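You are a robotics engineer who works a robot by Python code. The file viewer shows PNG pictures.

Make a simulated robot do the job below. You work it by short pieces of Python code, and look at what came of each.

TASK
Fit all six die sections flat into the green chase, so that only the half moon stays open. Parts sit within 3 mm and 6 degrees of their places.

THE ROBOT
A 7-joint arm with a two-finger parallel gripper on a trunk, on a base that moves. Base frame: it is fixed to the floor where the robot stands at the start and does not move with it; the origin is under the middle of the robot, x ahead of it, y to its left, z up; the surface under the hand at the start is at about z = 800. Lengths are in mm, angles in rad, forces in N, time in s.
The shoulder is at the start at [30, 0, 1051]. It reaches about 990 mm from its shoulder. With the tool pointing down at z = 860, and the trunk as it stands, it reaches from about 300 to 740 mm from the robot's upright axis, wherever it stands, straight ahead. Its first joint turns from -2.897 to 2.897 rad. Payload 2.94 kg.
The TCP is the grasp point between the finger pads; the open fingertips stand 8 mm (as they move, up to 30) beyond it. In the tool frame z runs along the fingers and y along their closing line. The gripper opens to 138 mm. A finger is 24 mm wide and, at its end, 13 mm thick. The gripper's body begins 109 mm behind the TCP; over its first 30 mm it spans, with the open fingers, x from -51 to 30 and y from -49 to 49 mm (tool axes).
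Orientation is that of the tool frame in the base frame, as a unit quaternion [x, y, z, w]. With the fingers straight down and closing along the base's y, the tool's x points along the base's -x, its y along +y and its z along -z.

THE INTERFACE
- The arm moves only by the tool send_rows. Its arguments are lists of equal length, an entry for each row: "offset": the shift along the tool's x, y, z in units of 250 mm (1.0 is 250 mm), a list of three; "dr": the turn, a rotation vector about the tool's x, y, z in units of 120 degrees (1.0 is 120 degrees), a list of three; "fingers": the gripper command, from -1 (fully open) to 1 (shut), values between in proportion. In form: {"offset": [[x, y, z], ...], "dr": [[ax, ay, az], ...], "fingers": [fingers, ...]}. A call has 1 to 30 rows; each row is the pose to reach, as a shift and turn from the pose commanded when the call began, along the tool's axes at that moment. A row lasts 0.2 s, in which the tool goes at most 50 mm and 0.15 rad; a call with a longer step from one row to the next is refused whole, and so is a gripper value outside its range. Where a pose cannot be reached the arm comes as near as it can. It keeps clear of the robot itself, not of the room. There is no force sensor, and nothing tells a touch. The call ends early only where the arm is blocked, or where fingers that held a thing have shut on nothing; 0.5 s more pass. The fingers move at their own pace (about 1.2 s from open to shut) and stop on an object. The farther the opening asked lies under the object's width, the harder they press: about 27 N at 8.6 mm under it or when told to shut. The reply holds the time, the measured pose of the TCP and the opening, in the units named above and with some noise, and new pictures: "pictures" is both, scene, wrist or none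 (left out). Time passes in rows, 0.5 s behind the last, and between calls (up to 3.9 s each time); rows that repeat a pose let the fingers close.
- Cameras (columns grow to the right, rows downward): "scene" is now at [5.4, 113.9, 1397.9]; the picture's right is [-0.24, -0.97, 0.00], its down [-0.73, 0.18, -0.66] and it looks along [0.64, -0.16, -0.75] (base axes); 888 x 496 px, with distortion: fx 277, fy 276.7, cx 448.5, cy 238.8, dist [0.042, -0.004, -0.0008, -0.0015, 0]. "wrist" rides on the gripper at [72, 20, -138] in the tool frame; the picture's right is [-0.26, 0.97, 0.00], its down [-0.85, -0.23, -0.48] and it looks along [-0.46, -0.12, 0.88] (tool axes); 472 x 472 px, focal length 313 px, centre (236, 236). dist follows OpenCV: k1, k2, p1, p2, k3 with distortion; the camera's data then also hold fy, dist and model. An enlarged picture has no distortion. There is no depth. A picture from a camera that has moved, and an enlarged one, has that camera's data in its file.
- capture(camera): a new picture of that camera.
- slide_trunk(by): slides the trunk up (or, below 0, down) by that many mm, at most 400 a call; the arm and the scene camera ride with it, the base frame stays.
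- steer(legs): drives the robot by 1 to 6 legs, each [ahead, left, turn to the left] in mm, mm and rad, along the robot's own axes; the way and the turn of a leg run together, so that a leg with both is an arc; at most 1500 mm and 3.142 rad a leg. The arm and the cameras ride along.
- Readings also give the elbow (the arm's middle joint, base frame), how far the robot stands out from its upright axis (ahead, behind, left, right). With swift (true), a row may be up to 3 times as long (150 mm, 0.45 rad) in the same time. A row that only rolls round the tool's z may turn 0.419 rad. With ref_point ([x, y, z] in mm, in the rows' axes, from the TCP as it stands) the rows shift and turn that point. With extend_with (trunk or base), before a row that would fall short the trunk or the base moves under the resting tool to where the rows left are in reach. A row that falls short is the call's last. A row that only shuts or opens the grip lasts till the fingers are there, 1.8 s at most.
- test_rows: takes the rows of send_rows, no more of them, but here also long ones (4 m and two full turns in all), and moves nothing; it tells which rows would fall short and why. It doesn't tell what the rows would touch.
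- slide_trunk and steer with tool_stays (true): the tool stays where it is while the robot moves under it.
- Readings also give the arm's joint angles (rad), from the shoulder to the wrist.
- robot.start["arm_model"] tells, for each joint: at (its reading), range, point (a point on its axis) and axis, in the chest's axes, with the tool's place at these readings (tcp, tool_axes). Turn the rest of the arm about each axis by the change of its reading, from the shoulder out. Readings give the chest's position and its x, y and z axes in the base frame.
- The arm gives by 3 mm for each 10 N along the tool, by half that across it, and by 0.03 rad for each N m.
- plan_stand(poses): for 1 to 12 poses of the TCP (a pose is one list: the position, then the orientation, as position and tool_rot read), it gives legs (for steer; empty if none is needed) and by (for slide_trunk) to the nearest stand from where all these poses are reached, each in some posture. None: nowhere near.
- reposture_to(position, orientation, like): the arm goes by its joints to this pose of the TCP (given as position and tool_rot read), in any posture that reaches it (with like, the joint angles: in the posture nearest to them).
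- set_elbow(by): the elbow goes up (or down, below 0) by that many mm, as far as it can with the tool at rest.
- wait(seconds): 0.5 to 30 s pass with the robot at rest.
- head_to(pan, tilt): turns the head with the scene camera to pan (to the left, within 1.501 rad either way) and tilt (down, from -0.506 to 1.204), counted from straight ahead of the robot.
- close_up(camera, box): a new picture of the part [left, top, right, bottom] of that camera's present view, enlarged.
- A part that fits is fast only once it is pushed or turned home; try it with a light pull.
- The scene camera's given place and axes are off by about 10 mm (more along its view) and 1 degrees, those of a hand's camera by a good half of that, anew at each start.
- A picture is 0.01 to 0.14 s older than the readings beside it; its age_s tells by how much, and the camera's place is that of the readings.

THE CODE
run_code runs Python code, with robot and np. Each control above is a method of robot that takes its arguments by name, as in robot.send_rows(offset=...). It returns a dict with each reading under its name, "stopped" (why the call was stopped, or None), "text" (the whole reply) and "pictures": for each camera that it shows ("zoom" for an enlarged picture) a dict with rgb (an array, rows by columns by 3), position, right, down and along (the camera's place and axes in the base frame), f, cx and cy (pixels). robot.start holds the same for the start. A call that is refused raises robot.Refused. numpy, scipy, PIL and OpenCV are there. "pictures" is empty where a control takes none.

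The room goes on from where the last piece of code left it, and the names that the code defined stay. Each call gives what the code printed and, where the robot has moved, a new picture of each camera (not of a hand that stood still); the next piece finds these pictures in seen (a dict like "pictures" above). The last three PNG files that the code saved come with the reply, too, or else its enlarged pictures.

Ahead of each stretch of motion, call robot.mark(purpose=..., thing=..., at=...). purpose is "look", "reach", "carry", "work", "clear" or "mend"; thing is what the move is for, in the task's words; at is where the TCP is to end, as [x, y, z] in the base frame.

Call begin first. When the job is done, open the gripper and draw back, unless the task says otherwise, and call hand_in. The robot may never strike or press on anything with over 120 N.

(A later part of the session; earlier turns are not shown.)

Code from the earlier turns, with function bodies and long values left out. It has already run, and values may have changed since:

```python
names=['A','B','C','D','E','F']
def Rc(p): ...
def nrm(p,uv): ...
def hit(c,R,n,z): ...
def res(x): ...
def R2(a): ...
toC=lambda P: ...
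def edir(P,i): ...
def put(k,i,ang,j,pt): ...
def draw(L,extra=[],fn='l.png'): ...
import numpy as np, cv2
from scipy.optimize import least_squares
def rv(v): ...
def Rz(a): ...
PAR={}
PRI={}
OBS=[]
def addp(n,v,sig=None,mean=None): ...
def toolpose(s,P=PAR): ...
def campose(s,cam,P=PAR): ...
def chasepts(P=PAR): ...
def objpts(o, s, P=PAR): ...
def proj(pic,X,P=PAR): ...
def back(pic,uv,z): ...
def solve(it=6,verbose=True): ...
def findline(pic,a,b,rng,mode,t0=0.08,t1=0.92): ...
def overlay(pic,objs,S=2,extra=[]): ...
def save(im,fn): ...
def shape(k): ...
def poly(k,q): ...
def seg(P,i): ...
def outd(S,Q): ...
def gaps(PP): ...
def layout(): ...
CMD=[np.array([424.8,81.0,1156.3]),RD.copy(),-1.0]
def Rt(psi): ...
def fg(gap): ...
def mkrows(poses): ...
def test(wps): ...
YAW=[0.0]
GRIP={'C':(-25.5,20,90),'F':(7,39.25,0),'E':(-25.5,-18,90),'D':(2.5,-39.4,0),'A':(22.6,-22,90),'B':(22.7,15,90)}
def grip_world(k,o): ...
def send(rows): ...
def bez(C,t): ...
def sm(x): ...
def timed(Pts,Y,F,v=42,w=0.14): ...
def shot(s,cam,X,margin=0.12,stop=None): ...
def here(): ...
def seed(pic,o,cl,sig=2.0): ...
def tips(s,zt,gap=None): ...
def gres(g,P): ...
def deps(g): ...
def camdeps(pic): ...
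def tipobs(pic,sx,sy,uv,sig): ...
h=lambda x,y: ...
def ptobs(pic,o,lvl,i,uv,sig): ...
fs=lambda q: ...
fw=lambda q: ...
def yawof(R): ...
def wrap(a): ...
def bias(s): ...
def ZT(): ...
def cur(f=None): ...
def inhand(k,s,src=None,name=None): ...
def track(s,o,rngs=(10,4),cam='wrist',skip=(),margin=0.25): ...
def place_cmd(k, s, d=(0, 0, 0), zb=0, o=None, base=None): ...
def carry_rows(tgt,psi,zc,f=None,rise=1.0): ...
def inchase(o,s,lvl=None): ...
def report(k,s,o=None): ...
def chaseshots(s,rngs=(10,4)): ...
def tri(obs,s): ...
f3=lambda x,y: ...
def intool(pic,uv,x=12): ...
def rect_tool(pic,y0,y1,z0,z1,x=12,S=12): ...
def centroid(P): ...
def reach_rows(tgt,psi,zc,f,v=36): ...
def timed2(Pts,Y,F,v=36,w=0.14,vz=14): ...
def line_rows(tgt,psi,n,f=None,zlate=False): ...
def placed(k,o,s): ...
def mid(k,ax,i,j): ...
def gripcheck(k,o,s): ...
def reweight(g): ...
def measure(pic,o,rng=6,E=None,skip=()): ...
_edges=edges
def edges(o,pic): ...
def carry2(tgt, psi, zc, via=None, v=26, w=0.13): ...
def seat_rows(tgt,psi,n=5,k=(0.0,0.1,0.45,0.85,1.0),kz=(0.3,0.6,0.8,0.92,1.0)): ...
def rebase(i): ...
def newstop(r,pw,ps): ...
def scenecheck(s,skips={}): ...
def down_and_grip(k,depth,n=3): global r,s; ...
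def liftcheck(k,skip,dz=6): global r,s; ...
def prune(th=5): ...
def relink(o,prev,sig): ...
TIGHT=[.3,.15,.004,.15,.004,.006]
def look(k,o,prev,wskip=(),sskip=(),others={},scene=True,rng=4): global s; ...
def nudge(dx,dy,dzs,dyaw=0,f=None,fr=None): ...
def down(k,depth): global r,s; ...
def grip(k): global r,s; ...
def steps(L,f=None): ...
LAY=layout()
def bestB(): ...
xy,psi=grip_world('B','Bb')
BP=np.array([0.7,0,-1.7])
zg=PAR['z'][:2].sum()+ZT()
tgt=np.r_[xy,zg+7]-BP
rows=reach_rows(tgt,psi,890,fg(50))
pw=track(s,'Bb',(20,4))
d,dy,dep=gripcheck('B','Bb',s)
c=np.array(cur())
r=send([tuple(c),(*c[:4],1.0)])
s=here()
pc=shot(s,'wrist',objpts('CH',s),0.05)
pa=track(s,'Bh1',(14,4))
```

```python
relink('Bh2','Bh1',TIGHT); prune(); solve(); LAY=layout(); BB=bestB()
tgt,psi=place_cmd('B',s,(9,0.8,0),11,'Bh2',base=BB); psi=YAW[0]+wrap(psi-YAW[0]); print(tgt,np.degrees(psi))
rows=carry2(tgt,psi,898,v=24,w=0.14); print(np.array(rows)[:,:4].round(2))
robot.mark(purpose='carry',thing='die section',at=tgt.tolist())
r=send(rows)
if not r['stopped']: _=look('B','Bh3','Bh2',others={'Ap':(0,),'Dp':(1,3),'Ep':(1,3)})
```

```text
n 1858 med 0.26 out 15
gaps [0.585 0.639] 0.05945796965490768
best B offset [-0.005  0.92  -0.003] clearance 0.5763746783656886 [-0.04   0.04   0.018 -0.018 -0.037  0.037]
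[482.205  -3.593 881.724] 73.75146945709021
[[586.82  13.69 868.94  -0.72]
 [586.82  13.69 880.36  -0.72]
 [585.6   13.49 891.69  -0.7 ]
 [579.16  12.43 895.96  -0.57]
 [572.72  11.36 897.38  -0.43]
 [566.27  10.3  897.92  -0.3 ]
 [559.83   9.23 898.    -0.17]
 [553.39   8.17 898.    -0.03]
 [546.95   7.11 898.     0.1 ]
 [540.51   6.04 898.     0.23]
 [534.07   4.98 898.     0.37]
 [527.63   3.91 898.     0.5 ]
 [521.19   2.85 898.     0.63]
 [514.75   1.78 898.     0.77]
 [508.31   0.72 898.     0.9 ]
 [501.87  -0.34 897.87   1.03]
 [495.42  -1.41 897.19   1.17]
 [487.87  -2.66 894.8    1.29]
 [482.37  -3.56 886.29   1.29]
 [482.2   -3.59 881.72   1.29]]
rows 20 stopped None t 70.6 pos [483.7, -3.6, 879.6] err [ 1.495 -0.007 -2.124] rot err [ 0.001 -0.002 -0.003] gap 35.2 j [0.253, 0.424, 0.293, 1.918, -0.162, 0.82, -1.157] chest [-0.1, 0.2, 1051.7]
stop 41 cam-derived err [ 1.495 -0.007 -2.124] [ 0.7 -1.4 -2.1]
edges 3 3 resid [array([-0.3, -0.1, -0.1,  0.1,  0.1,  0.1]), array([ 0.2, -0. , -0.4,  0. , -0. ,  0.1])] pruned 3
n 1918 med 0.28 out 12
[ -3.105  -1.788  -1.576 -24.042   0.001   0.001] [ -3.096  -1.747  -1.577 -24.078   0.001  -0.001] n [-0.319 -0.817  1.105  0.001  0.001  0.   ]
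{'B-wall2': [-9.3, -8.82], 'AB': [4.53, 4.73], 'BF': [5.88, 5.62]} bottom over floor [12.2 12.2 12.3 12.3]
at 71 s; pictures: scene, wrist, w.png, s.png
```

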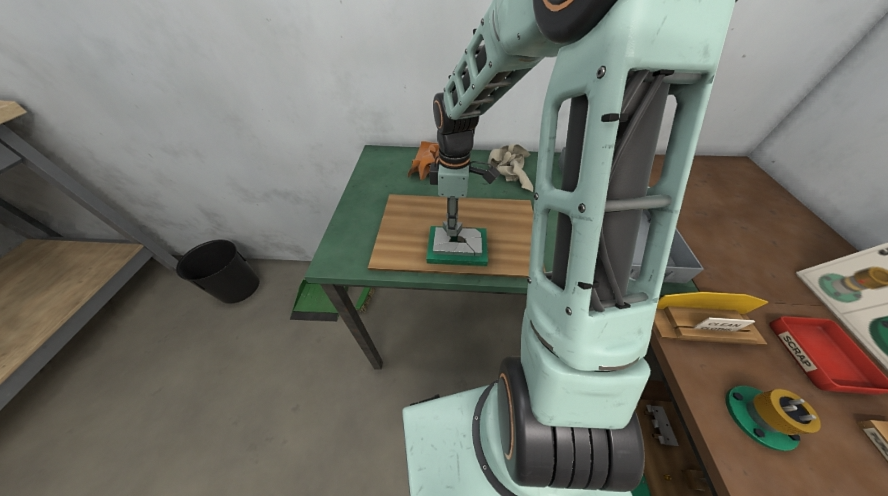

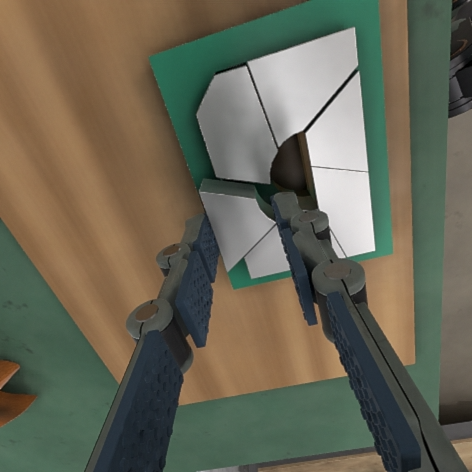

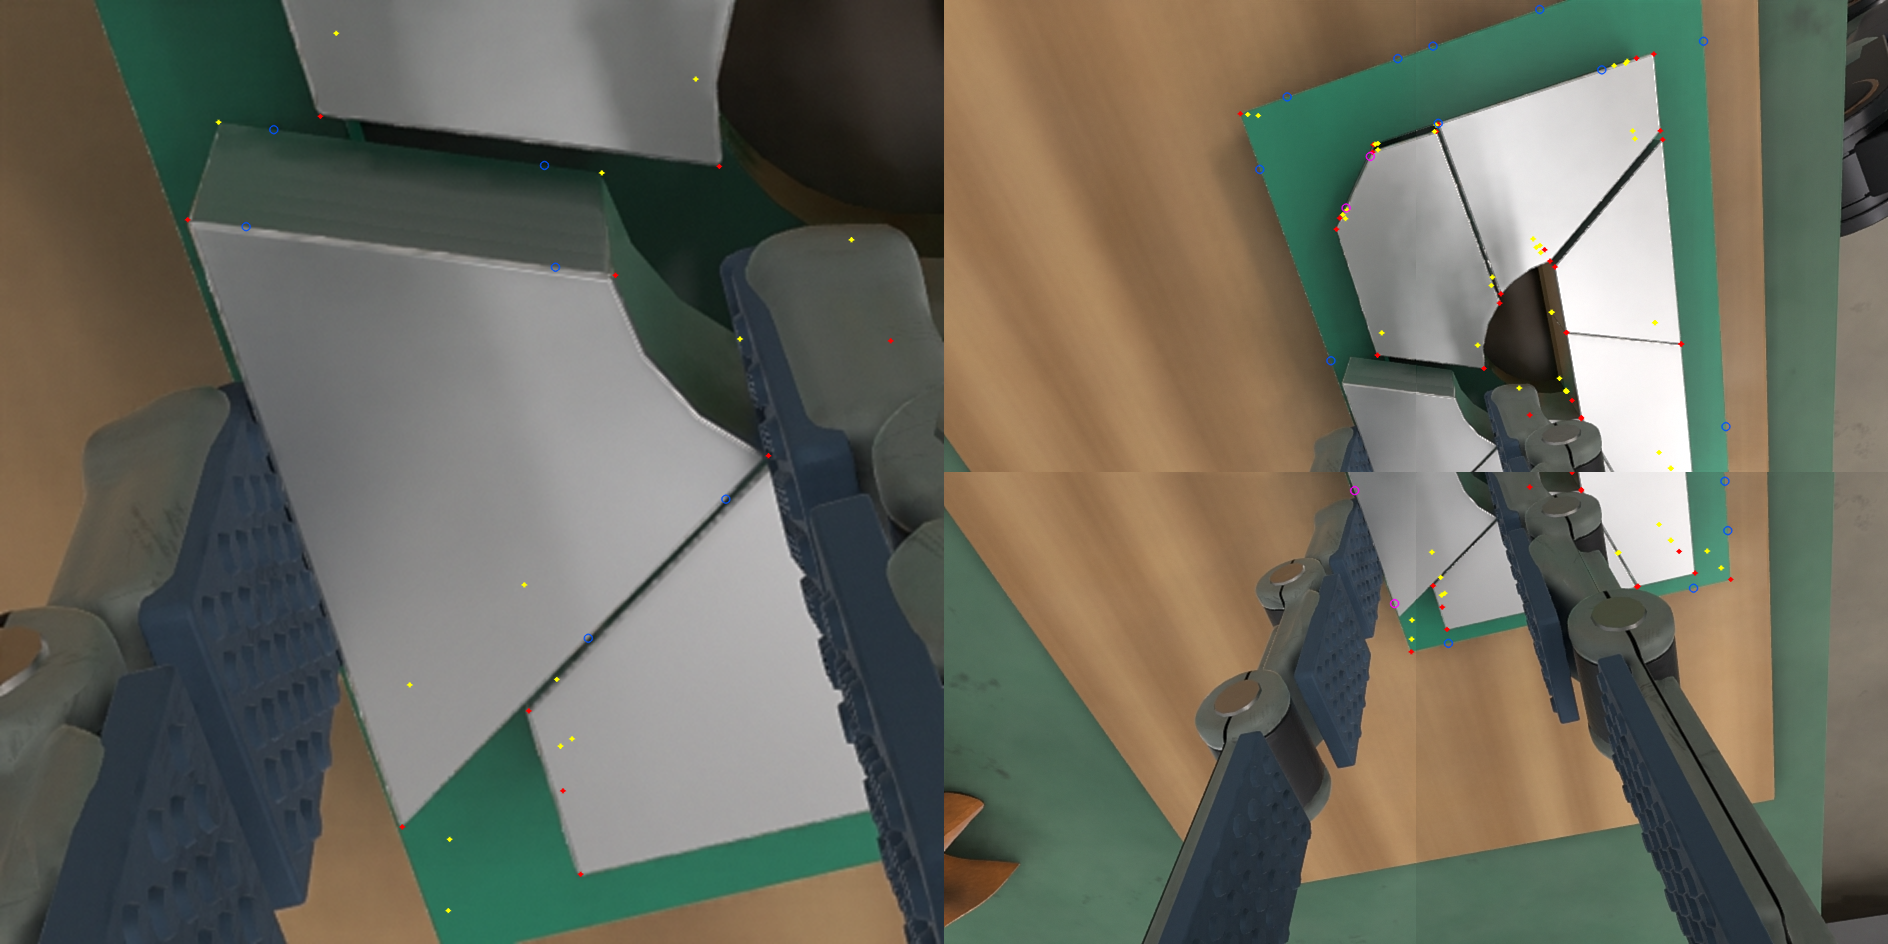

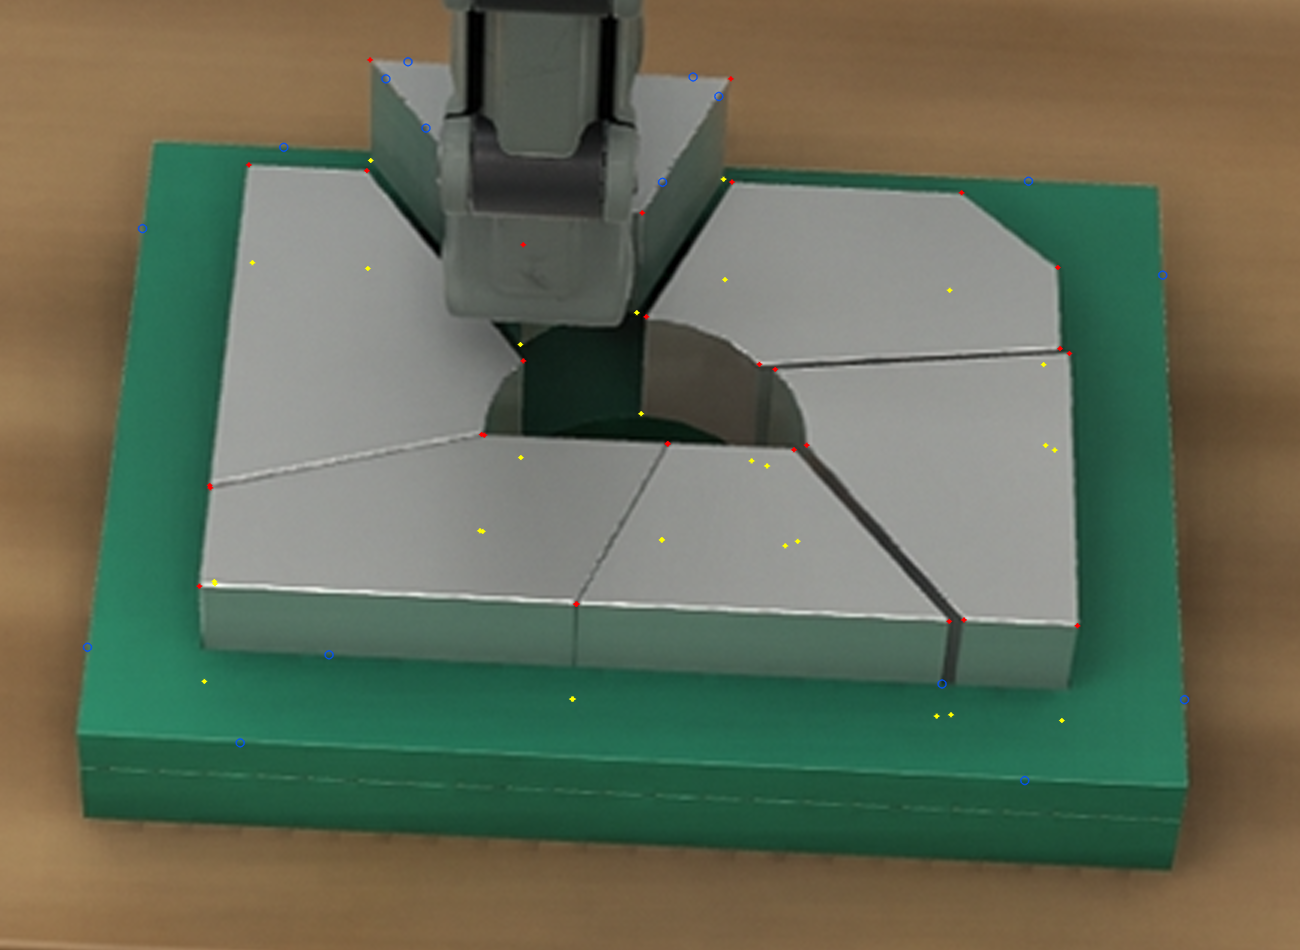

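```python
tgt,psi=place_cmd('B',s,(-1.0,-0.2,0),9.5,'Bh3',base=BB); print(tgt-CMD[0],np.degrees(psi-YAW[0]))
robot.mark(purpose='carry',thing='die section',at=tgt.tolist())
r=send(seat_rows(tgt,psi,k=(0.3,0.65,0.9,1.0),kz=(0.35,0.7,0.9,1.0)))
_=look('B','Bh4','Bh3',wskip=(2,),others={'Ap':(0,2),'Dp':(1,3),'Ep':(1,3)})
```

```text
[-10.38    2.364  -2.76 ] 0.4330417552906334
rows 4 stopped None t 71.7 pos [472.3, -0.6, 879.2] err [0.476 0.628 0.237] rot err [ 0.001 -0.004  0.002] gap 35.2 j [0.255, 0.403, 0.298, 1.96, -0.161, 0.798, -1.161] chest [-0.2, 0.2, 1051.7]
stop 42 cam-derived err [0.476 0.628 0.237] [ 0.9 -3.6  1.1]
edges 2 3 resid [array([-0.6, -0.5,  1.4,  1.3]), array([-0.4, -0.3,  0.4,  0. ,  0.9, -0.6])] pruned 3
n 1976 med 0.28 out 10
[ -3.168  -1.772  -1.576 -24.015  -0.     -0.004] [ -2.967  -1.789  -1.576 -24.011  -0.001  -0.014] n [ 0.271 -1.193 -1.028 -0.    -0.001 -0.001]
{'B-wall2': [1.83, 1.77], 'AB': [0.42, 0.34], 'BF': [-0.41, -0.26]} bottom over floor [ 9.5  9.5  9.8 10.3]
at 72 s; pictures: scene, wrist, w.png, s.png
```

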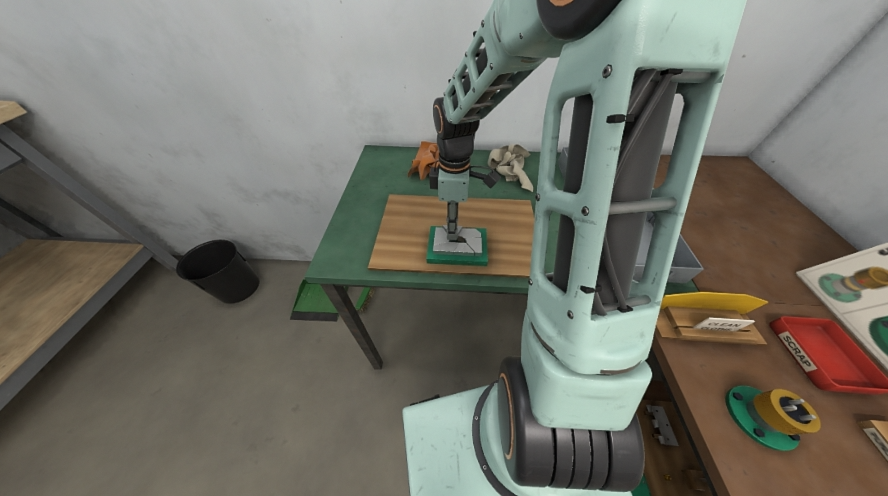

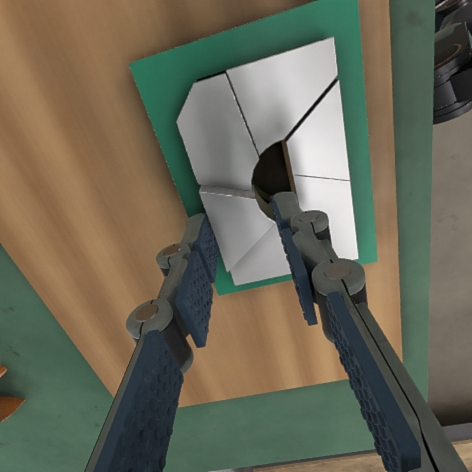

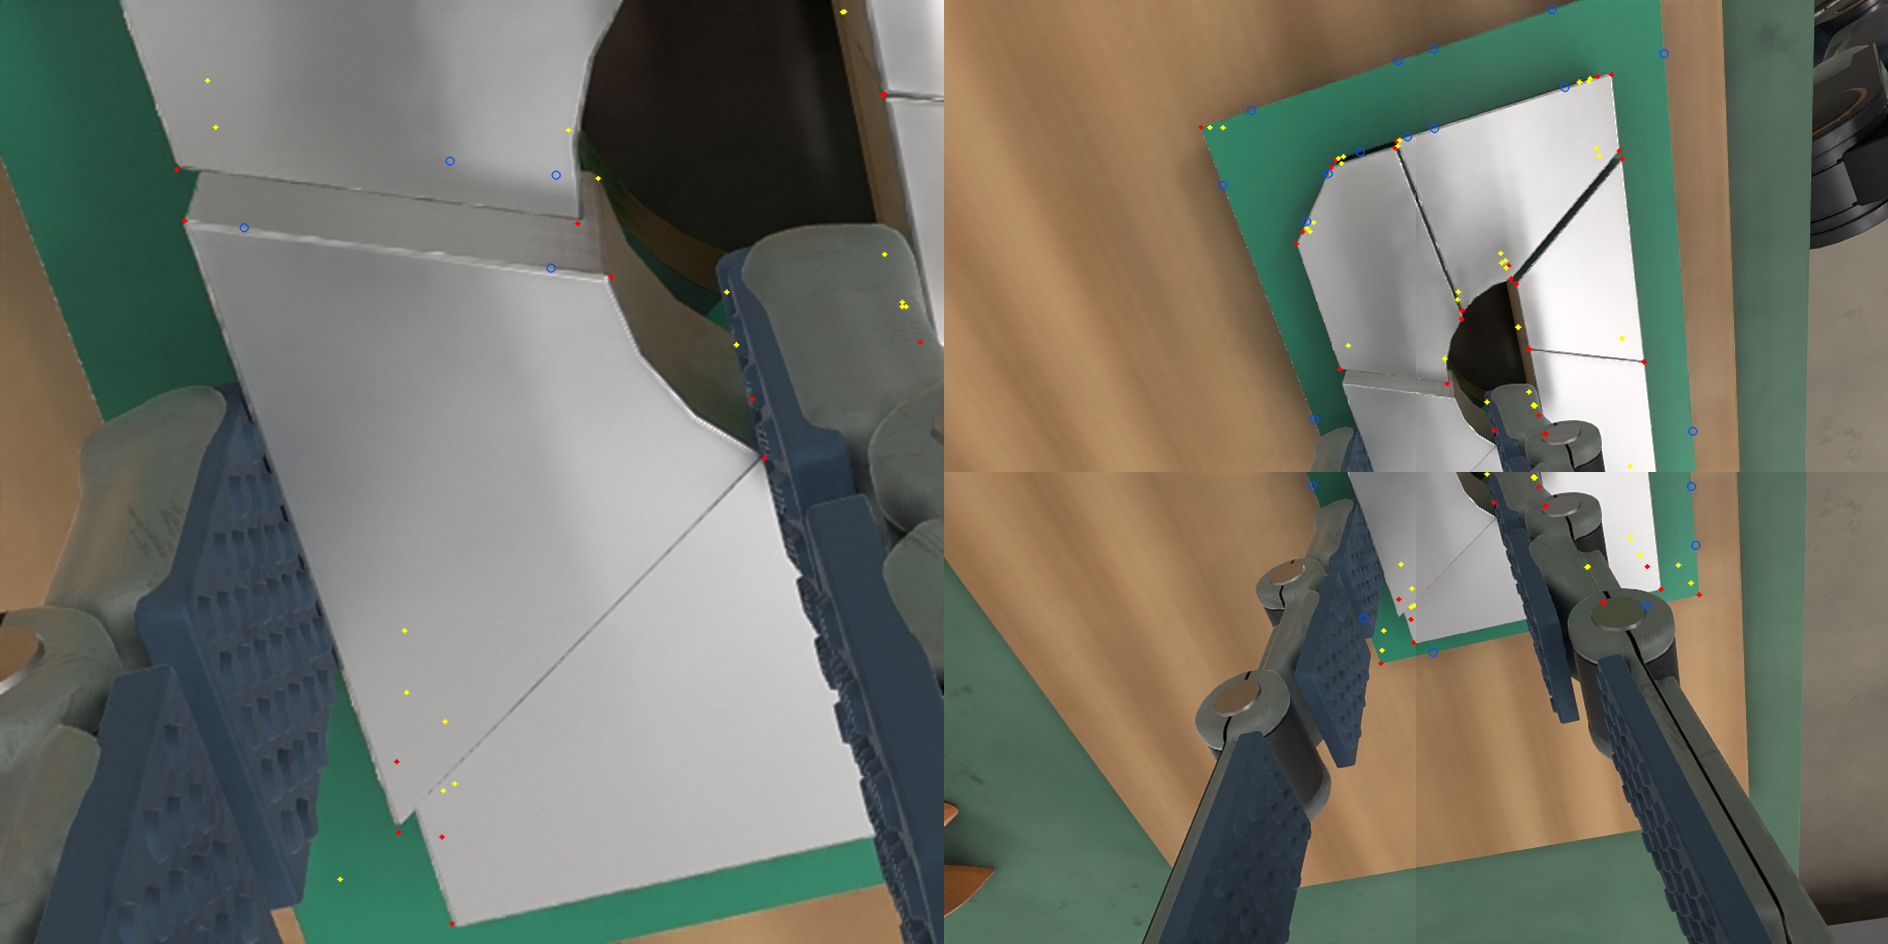

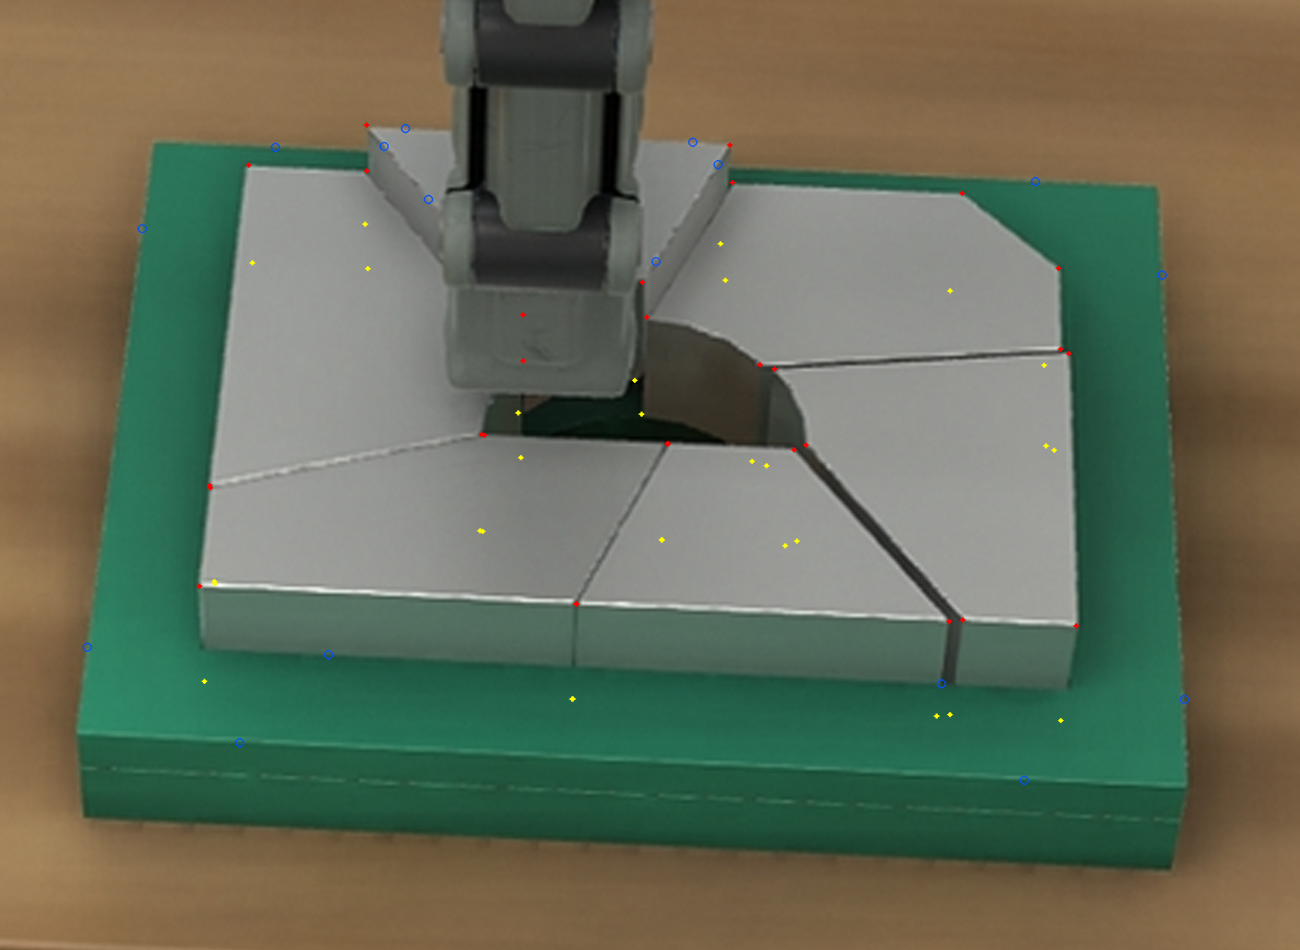

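```python
edges=_edges   # bottom edges are hidden from now on
pb,ps=_; measure(pb,'Bh4',3,skip=(2,))
OBS[:]=[g for g in OBS if not(g.get('stop')==s and g['obj'] in('Ap','Dp'))]
solve(); print(PAR['Bh4']); report('B',s,'Bh4')
zb=(objpts('Bh4',s)[1,:,2].mean()-PAR['z'][0]-PAR['z'][2]); dz=5.6-zb
rows=steps([(0.5,0,dz*0.3,0),(0.6,0,dz*0.7,0),(0.6,0,dz,0)])
robot.mark(purpose='carry',thing='die section',at=list(rows[-1][:3]))
r=send(rows)
_=look('B','Bh5','Bh4',wskip=(2,),others={'Ep':(1,3)})
```

```text
n 1964 med 0.27 out 16
[ -3.141  -1.765  -1.578 -23.987   0.001  -0.001]
{'B-wall2': [1.83, 1.89], 'AB': [-0.09, -0.13], 'BF': [-0.07, 0.02]} bottom over floor [9.8 9.7 9.8 9.9]
rows 3 stopped None t 72.5 pos [472.3, -1.9, 873.4] err [-0.101 -0.506 -1.365] rot err [ 0.002 -0.003  0.002] gap 35.2 j [0.251, 0.414, 0.295, 1.96, -0.164, 0.789, -1.157] chest [-0.4, 0.3, 1051.7]
stop 43 cam-derived err [-0.101 -0.506 -1.365] [ 1.6 -2.7  0.7]
edges 1 3 resid [array([-0.6, -0. ]), array([ 0.4,  0.6,  0. , -0.1, -0.1, -0.3])] pruned 3
n 2010 med 0.28 out 10
[ -3.149  -1.78   -1.578 -23.957   0.001  -0.   ] [ -3.13   -1.807  -1.579 -23.936   0.001  -0.001] n [ 0.249  0.083  0.342 -0.    -0.    -0.001]
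{'B-wall2': [1.83, 1.93], 'AB': [-0.1, -0.11], 'BF': [-0.09, -0.03]} bottom over floor [5.4 5.4 5.4 5.5]
at 73 s; pictures: scene, wrist, w.png, s.png
```

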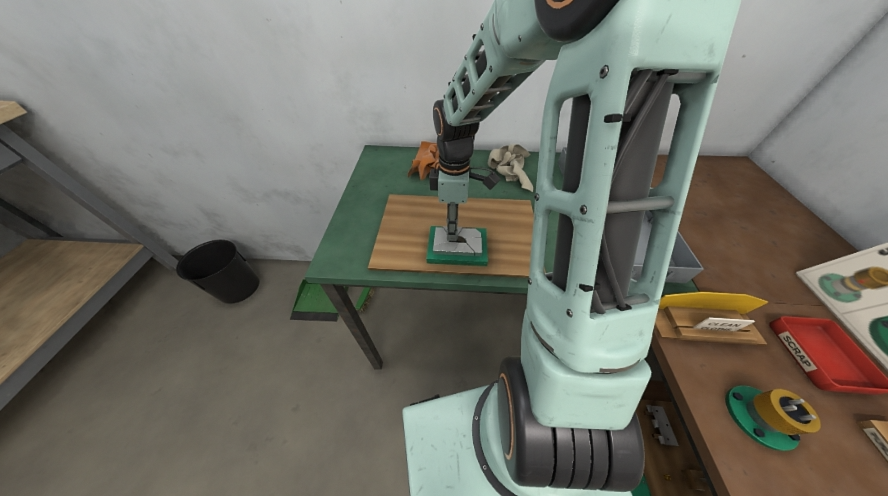

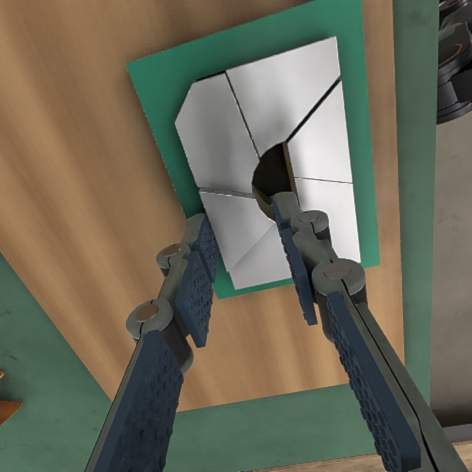

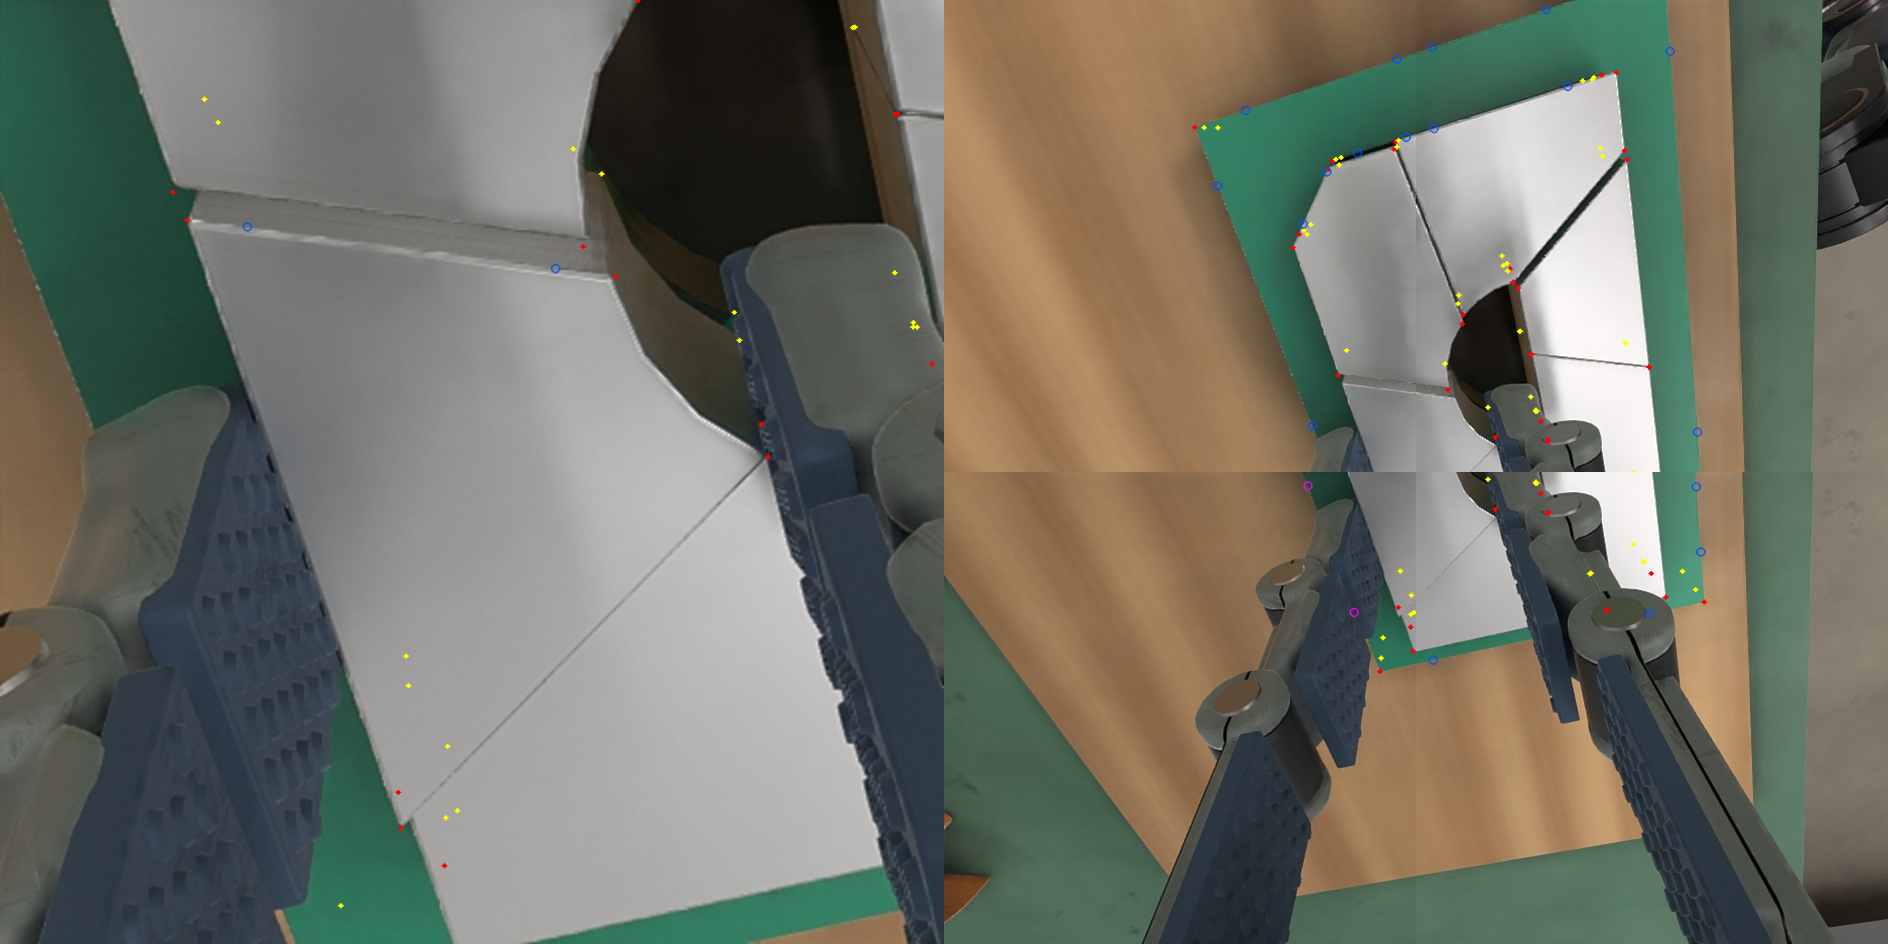

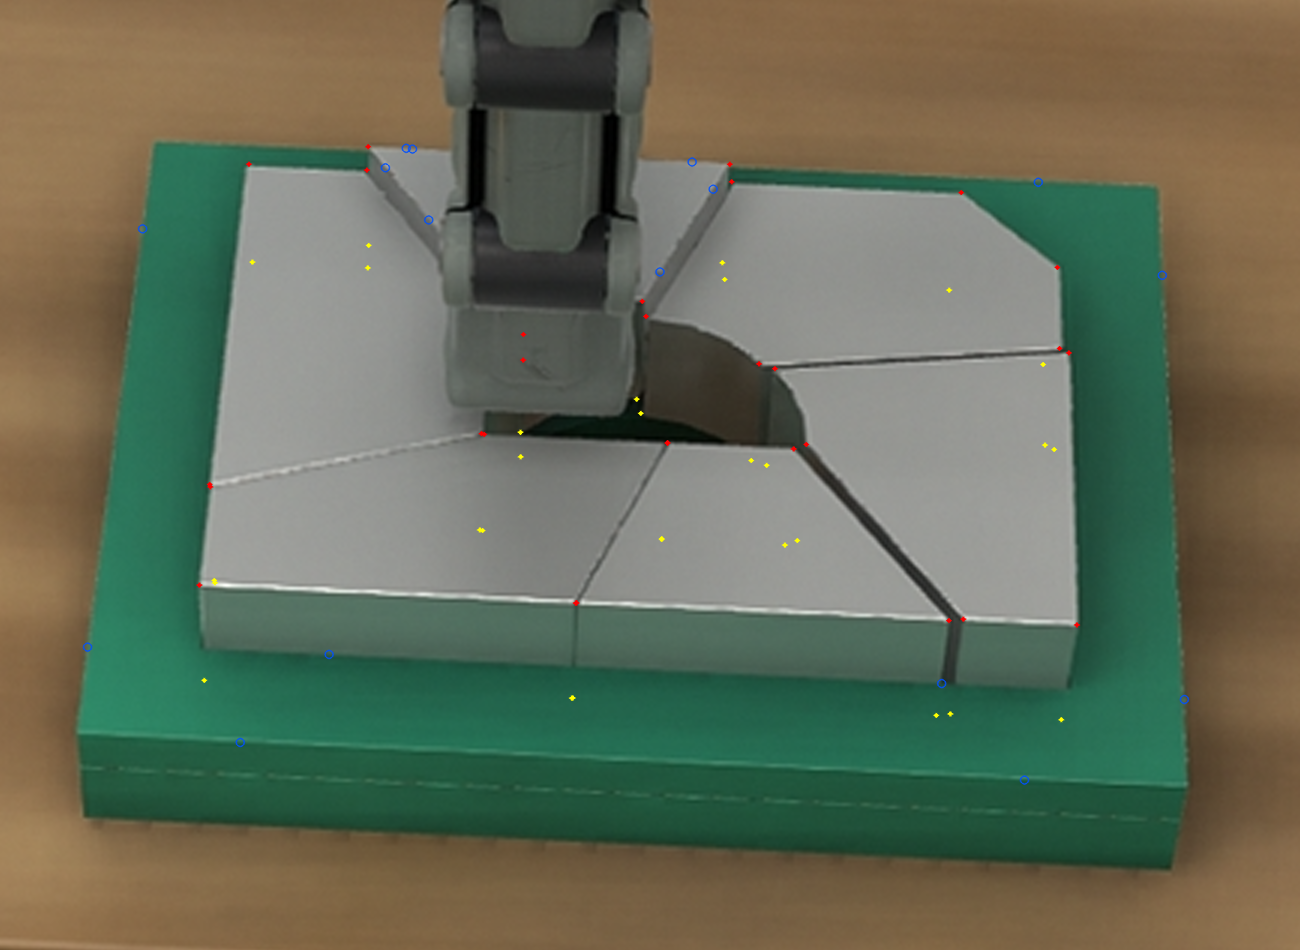

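```python
placed('B','Bh5',s)
rows=steps([(1.3,-0.1,0,0)])
robot.mark(purpose='carry',thing='die section',at=list(rows[-1][:3]))
r=send(rows)
robot.mark(purpose='clear',thing='die section',at=CMD[0].tolist())
r=send([cur(fg(46))]); s=here()
pa=shot(s,'wrist',objpts('Bp',s),0.4); ps=shot(s,'scene',objpts('CH',s))
save(overlay(pa,[],2),'w.png'); save(overlay(ps,[],3)[250:1200,700:2000],'s.png')
```

```text
rows 1 stopped None t 73.2 pos [474.5, -1.6, 873.5] err [ 0.877  0.249 -1.265] rot err [0.002 0.001 0.002] gap 35.2 j [0.253, 0.417, 0.297, 1.953, -0.164, 0.794, -1.161] chest [-0.5, 0.3, 1051.7]
rows 1 stopped None t 73.7 pos [475.0, -1.9, 873.4] err [ 1.377 -0.051 -1.365] rot err [ 0.004  0.001 -0.001] gap 45.4 j [0.253, 0.419, 0.297, 1.951, -0.164, 0.794, -1.161] chest [-0.5, 0.3, 1051.7]
stop 44 cam-derived err [ 1.377 -0.051 -1.365] [ 3.9  0.1 -0.3]
at 74 s; pictures: scene, wrist, w.png, s.png
```

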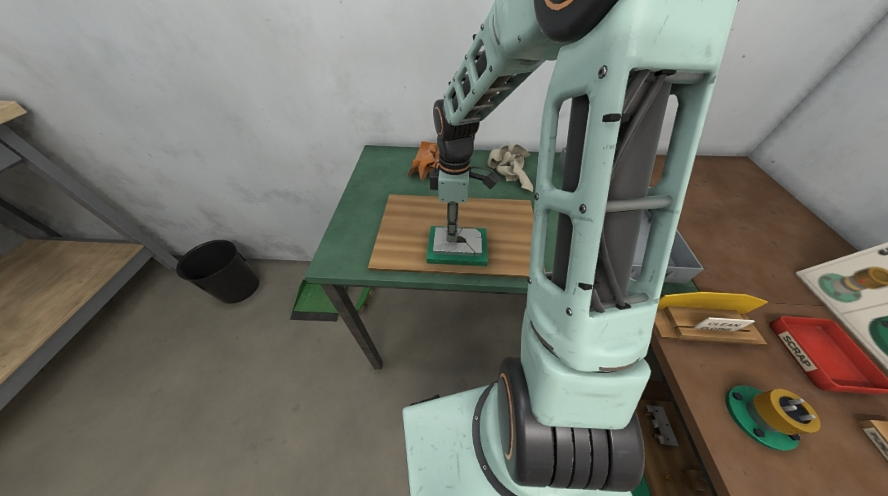

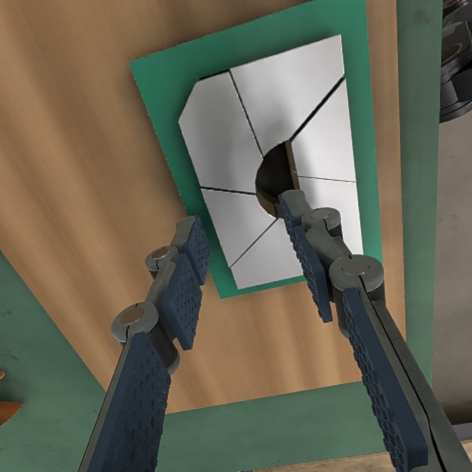

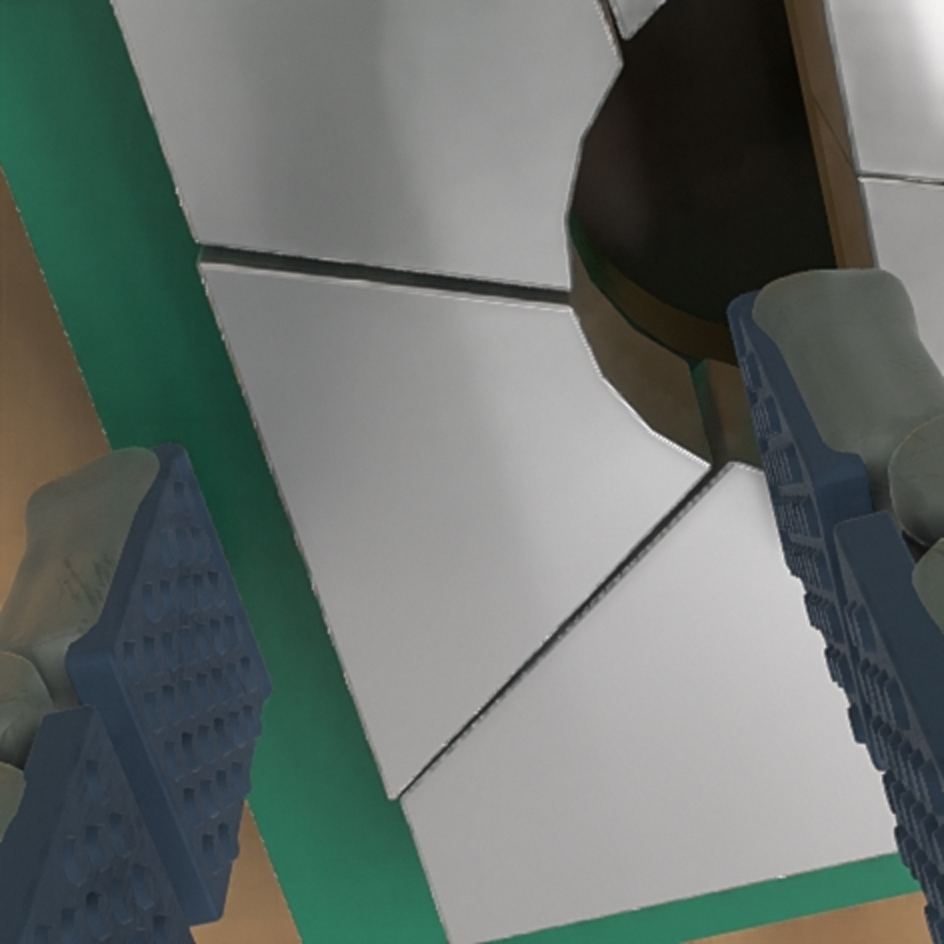

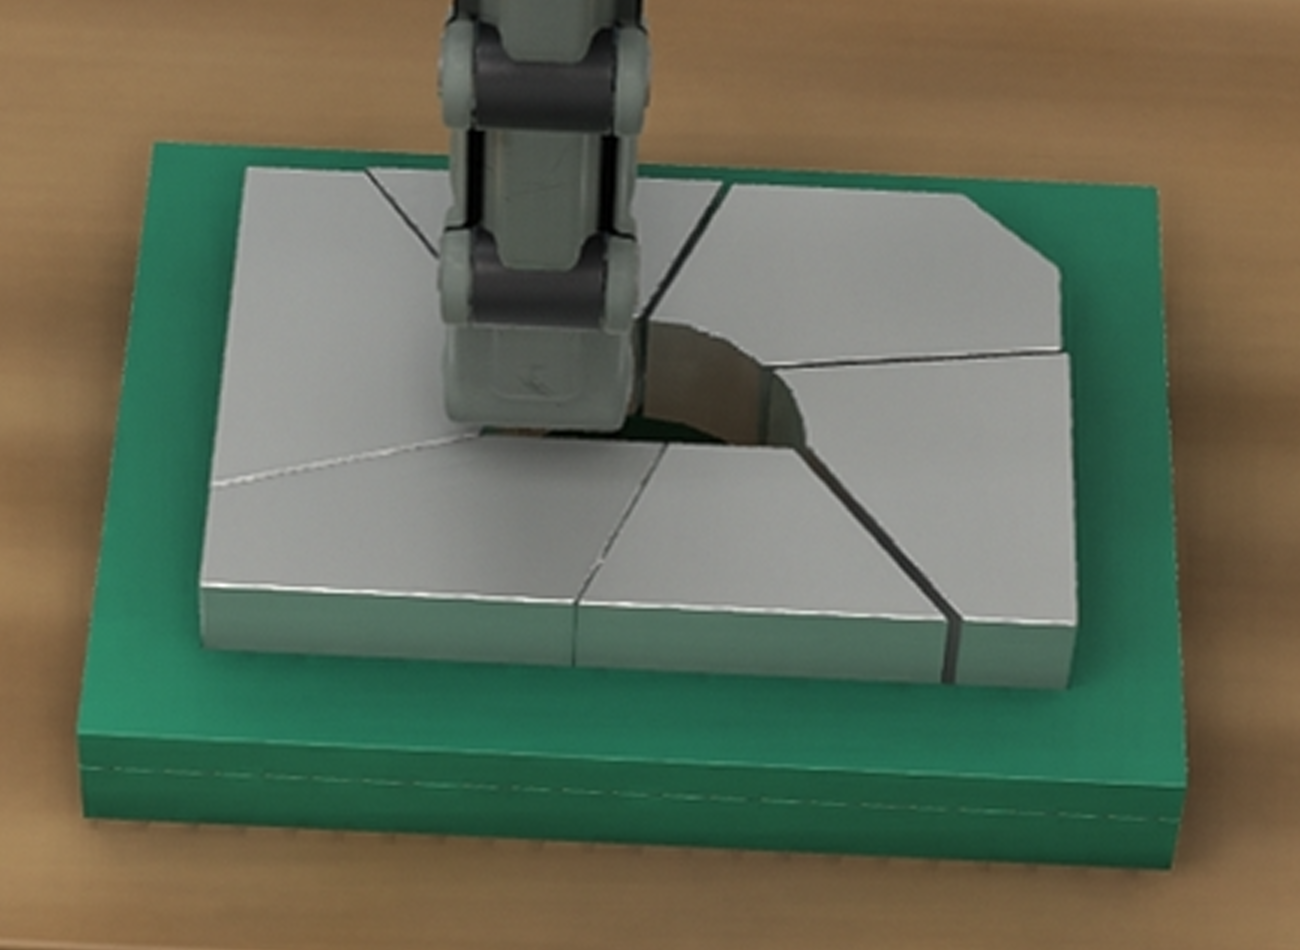

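```python
c=cur(); rows=[(c[0],c[1],c[2]+z,c[3],f) for z,f in ((10,c[4]),(32,-1),(65,-1),(98,-1),(122,-1),(132,-1))]
robot.mark(purpose='clear',thing='green chase',at=list(rows[-1][:3]))
r=send(rows); s=here()
pc=shot(s,'wrist',objpts('CH',s),0.1); ps=shot(s,'scene',objpts('CH',s))
for g in (6,2.5): measure(pc,'CH',g,skip=(0,1,2,3,4)); measure(ps,'CH',2.5,skip=(0,1,2,3,4)); solve(4,False)
# free 6-dof fit of each section, to check that it lies flat
for k in names:
    inhand(k,s,k+'p',k+'hF'); PRI[k+'hF']=(PRI[k+'hF'][0],np.array([2,2,.1,2,.05,.05]))
PAR['BhF'][1]-=1.5
PW={k:shot(s,'wrist',objpts(k+'hF',s),0.2) for k in names}
for g in (3.5,2):
    for k in names: measure(PW[k],k+'hF',g); measure(ps,k+'hF',1.5)
    solve(4,False)
ch=PAR['CH']
for k in names:
    Q=inchase(k+'hF',s,0); N=poly(k,LAY[k]); a=N-N.mean(0); b=Q-Q.mean(0)
    print(k,'off',(Q.mean(0)-N.mean(0)).round(2),'deg',np.degrees(np.arctan2((a[:,0]*b[:,1]-a[:,1]*b[:,0]).sum(),(a*b).sum())).round(2),'over floor',(objpts(k+'hF',s)[1,:,2]-PAR['z'][0]-PAR['z'][2]).round(1))
save(cv2.resize(pc['rgb'],None,fx=2,fy=2,interpolation=cv2.INTER_CUBIC),'w.png'); save(cv2.resize(ps['rgb'],None,fx=3,fy=3,interpolation=cv2.INTER_CUBIC)[250:1200,700:2000],'s.png')
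```

```text
rows 6 stopped None t 75.4 pos [475.6, -2.2, 1006.8] err [ 1.977 -0.351  0.035] rot err [-0.004  0.002 -0.001] gap 138.2 j [0.283, 0.236, 0.326, 1.778, -0.087, 1.143, -1.223] chest [-0.4, 0.3, 1051.7]
stop 45 cam-derived err [ 1.977 -0.351  0.035] [-4.2  2.2  0.1]
A off [0.06 0.63] deg -0.08 over floor [-0.1 -0.  -0.  -0.1 -0.2 -0.2]
B off [-0.02  1.1 ] deg 0.34 over floor [-0.1  0.1  0.1  0.1]
C off [-0.66  0.68] deg -0.07 over floor [ 0.3 -1.  -1.  -0.   0.6]
D off [-0.08 -0.26] deg -0.15 over floor [-0.2 -0.2 -0.2 -0.2 -0.2]
E off [-0.56  0.85] deg 0.12 over floor [-0.2 -0.2  0.3  0.3]
F off [-0.81  0.54] deg -0.01 over floor [-0.3 -0.1 -0.1 -0.1 -0.4]
at 75 s; pictures: scene, wrist, w.png, s.png
```

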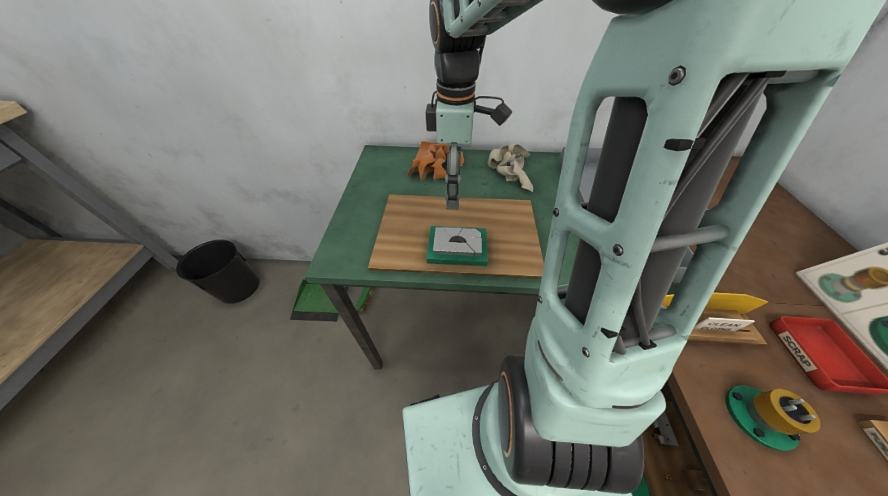

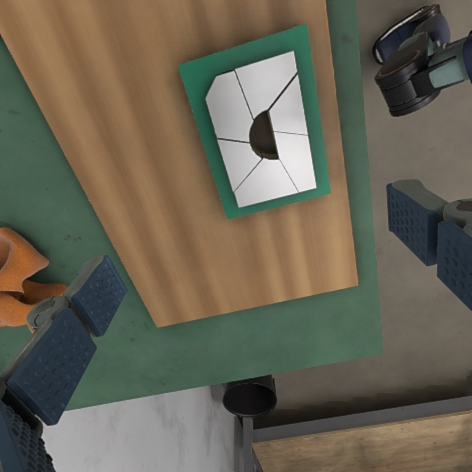

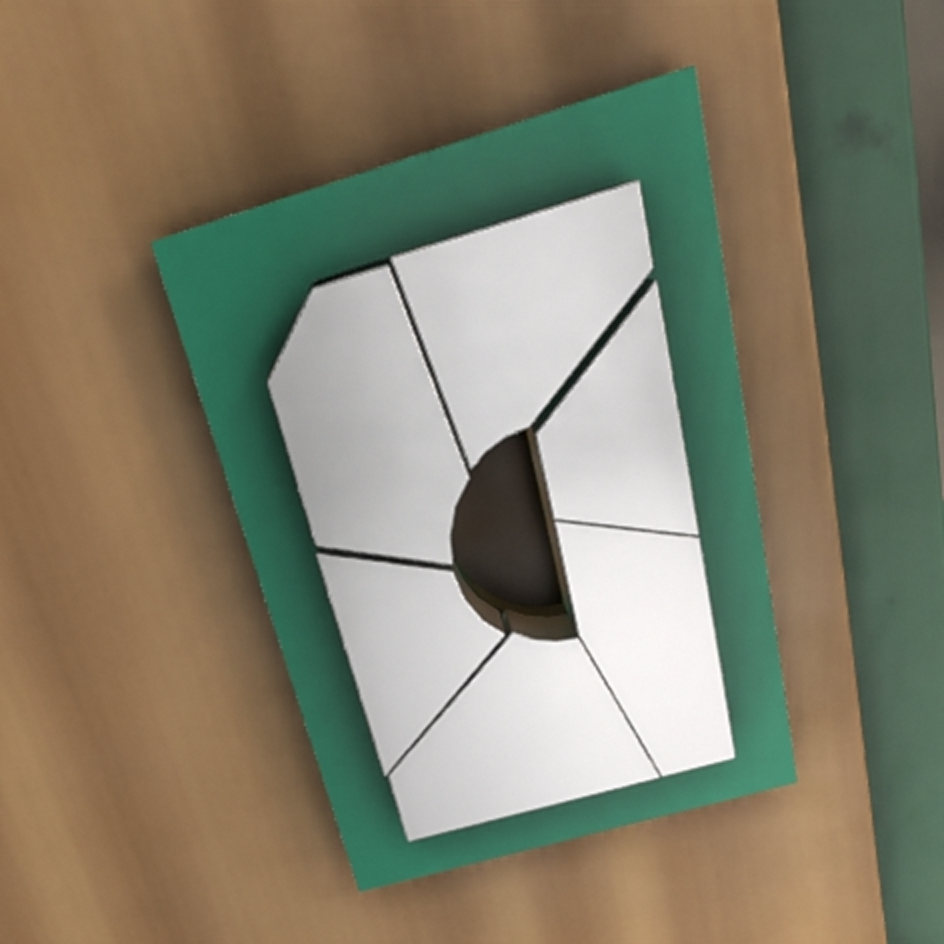

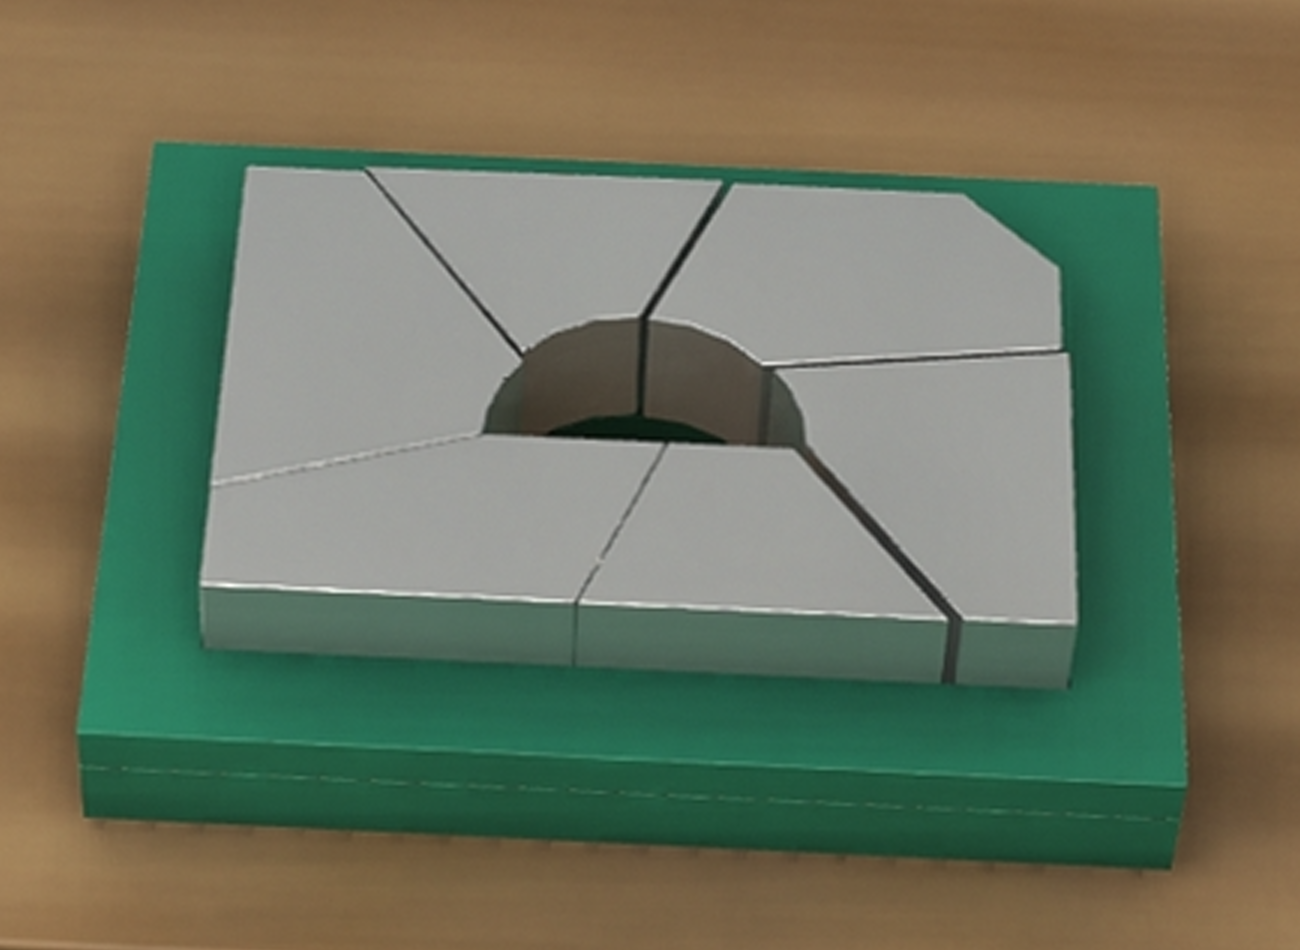

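Request:
hand_in()

```text
Handed in.
```

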